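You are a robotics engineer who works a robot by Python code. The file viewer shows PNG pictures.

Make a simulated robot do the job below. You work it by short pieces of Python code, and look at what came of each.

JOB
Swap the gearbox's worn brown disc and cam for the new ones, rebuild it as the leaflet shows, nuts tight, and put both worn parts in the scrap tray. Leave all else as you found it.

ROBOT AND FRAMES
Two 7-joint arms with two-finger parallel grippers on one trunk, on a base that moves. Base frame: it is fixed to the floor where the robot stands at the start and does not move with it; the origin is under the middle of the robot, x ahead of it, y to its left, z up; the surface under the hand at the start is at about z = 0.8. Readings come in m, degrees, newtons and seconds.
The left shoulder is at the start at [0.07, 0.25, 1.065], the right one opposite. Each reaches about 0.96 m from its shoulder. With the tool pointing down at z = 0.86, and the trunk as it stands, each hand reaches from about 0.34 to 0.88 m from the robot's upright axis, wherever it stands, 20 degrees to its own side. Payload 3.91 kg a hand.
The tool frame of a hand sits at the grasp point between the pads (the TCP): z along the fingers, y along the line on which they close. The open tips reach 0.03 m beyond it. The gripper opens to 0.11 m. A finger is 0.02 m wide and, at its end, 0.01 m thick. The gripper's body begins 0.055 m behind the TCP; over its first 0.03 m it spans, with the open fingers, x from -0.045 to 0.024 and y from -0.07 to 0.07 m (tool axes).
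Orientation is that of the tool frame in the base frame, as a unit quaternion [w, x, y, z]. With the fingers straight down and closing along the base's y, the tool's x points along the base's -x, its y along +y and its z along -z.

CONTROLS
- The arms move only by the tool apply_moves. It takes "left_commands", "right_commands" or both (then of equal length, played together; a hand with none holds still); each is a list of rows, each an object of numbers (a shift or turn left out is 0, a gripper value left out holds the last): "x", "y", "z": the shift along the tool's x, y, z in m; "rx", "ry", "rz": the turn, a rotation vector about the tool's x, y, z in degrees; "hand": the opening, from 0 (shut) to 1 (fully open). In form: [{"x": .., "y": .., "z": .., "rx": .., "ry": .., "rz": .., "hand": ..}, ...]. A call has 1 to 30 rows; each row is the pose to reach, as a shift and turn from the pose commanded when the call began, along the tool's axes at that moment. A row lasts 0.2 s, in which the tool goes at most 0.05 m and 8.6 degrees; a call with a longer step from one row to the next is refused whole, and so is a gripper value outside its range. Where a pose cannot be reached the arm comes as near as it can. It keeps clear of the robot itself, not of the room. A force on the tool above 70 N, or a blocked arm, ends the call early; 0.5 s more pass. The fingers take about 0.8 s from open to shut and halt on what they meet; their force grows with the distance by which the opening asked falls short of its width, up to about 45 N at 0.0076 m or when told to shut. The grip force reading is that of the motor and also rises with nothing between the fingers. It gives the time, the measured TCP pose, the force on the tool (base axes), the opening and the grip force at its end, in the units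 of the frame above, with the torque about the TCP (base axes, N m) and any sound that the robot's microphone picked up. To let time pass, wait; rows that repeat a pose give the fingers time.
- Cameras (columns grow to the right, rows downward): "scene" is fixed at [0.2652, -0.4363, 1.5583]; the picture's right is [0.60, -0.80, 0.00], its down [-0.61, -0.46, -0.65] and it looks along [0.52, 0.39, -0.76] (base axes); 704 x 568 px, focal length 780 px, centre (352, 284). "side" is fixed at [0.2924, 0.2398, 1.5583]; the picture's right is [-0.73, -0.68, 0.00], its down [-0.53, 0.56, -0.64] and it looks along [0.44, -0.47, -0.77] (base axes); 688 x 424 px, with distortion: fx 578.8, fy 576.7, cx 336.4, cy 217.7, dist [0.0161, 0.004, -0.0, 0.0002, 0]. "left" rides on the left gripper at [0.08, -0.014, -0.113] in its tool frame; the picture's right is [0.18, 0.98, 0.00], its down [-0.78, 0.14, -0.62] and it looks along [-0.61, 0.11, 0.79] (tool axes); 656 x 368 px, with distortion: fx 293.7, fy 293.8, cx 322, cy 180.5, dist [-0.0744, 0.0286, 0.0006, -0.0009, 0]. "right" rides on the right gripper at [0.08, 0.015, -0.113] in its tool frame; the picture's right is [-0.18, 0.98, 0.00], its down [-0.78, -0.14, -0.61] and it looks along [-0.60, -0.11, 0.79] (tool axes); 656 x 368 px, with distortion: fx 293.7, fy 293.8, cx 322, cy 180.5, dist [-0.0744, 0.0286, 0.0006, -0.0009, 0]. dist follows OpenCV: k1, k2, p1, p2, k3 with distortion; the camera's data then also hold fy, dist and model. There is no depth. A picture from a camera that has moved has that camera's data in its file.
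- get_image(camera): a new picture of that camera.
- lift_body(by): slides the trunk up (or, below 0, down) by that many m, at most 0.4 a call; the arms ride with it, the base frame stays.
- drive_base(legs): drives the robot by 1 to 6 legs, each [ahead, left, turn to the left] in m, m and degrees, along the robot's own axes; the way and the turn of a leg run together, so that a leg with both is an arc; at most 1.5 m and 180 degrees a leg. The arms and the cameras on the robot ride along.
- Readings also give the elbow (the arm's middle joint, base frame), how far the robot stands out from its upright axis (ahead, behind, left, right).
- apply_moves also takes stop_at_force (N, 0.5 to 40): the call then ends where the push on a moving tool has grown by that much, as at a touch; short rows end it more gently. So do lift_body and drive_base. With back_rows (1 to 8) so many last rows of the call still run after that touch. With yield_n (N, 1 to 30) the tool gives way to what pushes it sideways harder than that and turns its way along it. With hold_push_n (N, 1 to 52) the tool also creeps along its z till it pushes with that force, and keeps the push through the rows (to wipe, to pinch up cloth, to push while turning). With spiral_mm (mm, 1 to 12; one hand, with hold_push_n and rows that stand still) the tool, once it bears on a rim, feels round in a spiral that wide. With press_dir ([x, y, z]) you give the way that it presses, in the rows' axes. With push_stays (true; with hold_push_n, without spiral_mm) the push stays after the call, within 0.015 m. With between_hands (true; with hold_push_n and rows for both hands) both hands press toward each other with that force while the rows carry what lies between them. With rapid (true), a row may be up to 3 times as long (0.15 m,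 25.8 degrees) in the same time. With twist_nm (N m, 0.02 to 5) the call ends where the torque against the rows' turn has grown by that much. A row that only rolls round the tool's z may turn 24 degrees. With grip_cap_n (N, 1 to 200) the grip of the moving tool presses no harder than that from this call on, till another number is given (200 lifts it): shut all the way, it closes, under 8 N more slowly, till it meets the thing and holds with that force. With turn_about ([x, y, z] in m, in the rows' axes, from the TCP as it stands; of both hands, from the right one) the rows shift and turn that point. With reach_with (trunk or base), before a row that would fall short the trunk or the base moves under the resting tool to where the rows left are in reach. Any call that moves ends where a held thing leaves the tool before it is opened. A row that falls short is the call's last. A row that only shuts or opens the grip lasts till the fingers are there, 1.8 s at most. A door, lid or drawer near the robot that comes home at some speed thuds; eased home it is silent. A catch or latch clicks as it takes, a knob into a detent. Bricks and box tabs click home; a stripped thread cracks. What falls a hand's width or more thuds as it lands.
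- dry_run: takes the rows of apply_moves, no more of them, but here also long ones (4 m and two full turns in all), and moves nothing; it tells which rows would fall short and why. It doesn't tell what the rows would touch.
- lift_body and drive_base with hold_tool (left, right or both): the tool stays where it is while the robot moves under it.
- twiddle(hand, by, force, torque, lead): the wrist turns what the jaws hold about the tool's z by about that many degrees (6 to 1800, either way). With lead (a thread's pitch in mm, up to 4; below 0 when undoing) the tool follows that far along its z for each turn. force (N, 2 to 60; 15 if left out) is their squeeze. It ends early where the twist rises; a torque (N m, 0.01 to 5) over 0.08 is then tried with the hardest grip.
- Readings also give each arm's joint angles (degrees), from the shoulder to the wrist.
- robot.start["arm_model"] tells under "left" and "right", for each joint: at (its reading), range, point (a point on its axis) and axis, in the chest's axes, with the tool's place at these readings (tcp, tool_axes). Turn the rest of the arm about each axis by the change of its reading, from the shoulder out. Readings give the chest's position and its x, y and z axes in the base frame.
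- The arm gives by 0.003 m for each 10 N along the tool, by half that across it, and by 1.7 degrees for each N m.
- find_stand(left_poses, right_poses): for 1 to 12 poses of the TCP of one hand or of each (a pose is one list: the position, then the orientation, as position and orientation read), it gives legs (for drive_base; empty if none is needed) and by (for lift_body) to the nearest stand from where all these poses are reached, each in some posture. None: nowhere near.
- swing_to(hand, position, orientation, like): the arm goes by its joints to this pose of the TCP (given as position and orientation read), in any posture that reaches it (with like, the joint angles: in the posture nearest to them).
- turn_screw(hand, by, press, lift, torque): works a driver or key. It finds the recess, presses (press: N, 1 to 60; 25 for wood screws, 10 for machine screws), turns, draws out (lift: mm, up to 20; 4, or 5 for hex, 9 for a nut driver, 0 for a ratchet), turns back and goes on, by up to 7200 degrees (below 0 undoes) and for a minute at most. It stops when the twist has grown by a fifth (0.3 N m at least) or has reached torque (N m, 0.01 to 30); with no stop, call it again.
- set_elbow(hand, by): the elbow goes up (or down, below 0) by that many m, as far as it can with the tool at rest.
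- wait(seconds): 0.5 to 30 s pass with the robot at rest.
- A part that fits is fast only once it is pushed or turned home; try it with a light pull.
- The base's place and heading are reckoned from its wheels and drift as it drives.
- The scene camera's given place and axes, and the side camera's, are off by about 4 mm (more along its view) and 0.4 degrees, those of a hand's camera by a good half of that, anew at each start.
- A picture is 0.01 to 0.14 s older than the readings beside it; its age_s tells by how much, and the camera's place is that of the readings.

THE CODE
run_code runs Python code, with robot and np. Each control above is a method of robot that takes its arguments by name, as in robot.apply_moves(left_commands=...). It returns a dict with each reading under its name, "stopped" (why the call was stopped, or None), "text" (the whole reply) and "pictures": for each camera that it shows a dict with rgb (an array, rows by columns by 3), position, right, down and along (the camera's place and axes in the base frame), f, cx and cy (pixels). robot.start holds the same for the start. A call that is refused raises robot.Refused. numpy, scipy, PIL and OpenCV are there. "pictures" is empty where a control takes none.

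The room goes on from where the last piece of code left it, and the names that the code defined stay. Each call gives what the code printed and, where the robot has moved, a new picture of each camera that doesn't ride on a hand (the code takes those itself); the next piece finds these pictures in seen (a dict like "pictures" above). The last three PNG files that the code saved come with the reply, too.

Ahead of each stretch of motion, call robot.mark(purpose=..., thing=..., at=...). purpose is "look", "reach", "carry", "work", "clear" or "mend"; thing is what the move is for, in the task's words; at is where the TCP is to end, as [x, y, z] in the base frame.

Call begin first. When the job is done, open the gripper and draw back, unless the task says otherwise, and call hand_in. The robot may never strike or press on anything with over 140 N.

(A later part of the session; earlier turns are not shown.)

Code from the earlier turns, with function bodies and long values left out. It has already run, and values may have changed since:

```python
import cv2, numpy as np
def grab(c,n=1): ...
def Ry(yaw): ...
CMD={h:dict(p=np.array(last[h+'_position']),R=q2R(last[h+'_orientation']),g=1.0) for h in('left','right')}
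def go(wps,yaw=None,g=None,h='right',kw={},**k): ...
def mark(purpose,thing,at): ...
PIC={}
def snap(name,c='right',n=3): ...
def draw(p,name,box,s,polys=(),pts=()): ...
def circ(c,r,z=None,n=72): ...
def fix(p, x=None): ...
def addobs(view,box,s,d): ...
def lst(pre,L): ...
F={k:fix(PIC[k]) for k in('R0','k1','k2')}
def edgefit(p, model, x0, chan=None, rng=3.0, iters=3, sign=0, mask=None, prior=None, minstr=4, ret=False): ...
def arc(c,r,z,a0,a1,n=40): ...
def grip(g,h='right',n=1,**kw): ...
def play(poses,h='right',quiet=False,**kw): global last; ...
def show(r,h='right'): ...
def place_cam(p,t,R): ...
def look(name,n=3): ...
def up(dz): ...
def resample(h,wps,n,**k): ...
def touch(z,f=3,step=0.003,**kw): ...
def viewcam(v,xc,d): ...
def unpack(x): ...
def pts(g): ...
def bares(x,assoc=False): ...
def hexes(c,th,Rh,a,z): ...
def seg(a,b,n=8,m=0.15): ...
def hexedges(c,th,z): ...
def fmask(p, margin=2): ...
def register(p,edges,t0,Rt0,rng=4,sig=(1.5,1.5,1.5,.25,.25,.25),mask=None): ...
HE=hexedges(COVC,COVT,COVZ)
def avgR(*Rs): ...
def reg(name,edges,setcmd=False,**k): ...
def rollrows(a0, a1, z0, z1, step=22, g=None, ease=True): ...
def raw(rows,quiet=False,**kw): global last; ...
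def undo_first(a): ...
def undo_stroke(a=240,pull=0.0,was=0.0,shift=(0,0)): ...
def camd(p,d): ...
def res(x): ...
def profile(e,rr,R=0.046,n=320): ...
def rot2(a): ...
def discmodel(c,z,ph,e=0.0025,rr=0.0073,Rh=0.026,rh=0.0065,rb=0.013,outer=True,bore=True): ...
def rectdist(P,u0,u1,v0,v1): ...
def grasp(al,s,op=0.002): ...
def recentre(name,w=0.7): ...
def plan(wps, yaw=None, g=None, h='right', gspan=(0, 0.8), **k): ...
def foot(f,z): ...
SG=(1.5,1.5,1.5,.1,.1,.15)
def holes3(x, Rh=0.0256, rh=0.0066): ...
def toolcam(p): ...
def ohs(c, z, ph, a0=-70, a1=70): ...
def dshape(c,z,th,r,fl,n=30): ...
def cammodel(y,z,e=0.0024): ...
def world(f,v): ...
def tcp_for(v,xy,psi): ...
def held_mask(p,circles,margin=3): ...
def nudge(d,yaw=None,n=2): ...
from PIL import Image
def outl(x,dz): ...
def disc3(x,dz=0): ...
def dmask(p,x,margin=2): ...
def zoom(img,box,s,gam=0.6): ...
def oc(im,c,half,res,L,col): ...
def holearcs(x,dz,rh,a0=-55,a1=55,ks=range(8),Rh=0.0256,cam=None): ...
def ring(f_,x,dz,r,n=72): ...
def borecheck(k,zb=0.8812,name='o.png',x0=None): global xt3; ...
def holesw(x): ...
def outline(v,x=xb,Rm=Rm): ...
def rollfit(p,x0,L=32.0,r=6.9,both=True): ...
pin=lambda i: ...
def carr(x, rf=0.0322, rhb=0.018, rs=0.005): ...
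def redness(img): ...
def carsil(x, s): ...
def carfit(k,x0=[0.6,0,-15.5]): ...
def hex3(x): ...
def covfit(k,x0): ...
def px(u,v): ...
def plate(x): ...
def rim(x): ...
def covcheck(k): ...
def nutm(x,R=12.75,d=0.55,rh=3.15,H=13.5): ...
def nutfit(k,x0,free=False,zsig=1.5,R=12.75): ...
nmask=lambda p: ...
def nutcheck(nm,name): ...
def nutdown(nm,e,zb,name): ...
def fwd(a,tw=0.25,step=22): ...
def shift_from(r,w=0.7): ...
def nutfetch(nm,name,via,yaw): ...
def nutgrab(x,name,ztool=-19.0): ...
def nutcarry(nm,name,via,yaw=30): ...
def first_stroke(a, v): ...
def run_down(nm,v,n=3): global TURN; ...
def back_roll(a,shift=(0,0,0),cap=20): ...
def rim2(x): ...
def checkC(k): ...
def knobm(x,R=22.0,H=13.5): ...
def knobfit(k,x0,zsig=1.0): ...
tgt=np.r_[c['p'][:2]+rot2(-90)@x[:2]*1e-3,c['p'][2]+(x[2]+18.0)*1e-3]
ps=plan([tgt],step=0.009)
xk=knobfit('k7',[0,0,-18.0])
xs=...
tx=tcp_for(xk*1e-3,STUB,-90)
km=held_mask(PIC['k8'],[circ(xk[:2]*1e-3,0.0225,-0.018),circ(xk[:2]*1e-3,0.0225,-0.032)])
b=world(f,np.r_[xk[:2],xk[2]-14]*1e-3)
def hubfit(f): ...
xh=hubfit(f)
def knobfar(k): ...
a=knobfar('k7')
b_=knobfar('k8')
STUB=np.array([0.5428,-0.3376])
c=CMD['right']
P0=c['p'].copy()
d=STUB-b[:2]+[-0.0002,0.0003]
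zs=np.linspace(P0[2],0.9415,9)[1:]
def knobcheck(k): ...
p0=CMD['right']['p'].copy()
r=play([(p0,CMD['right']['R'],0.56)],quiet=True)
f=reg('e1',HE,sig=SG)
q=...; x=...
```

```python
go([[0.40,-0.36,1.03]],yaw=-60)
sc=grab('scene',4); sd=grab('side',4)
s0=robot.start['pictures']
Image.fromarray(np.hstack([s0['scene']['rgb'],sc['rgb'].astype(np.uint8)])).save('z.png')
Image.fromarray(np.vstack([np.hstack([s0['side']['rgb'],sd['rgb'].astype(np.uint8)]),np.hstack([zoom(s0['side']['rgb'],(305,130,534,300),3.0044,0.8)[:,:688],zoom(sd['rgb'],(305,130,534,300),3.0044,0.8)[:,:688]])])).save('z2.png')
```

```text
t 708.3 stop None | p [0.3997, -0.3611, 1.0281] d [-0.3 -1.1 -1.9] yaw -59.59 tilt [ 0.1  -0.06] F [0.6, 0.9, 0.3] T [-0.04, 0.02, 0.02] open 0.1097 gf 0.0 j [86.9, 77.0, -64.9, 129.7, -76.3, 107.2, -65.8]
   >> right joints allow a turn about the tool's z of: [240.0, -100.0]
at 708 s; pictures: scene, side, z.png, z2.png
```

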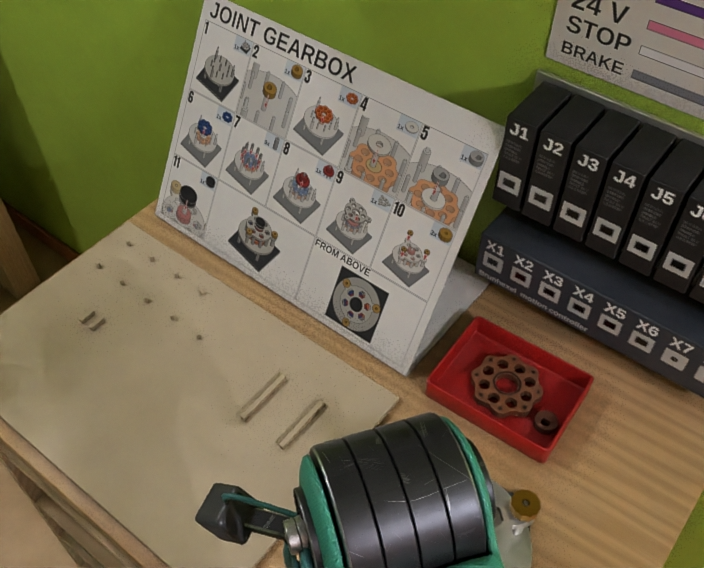

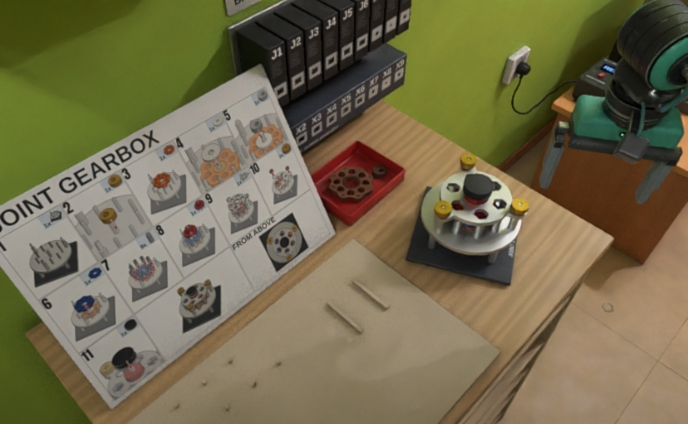

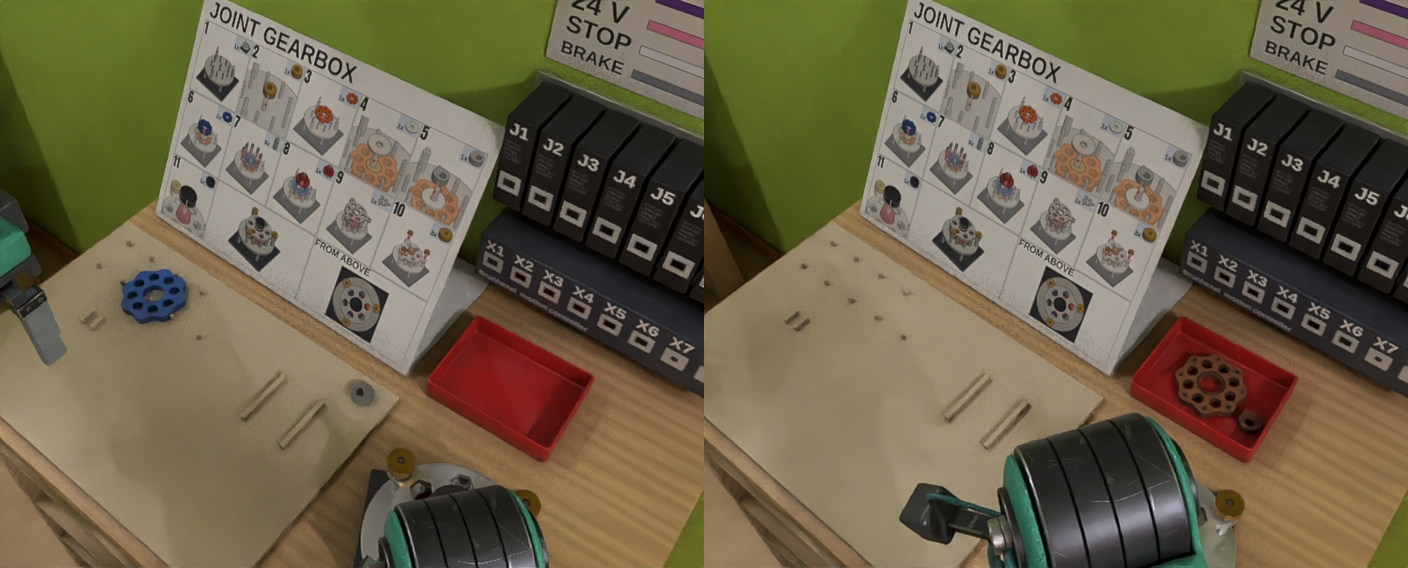

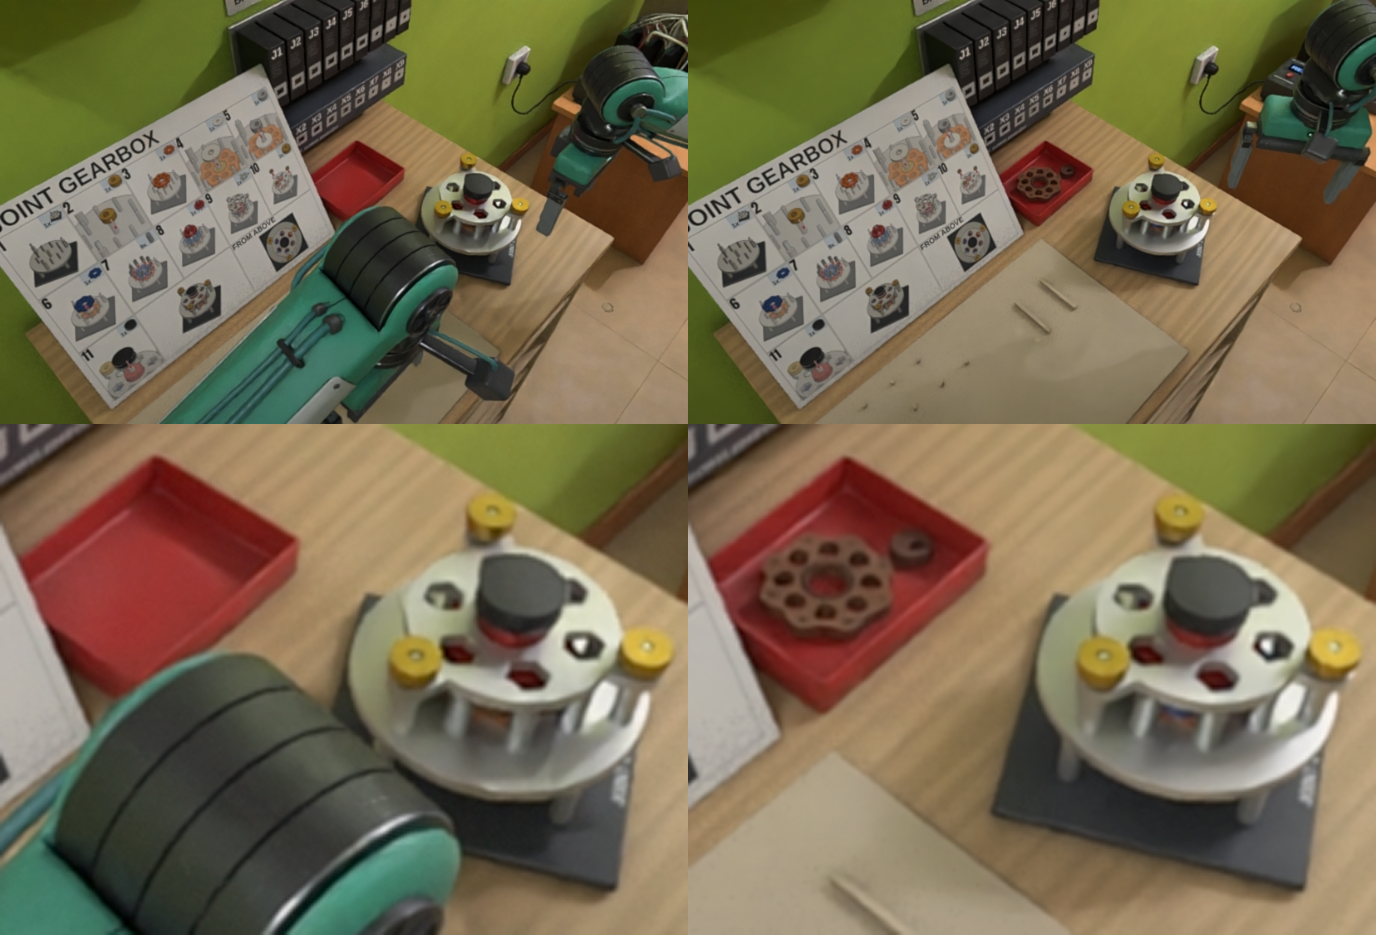

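Request:
hand_in()

```text
Handed in.
```

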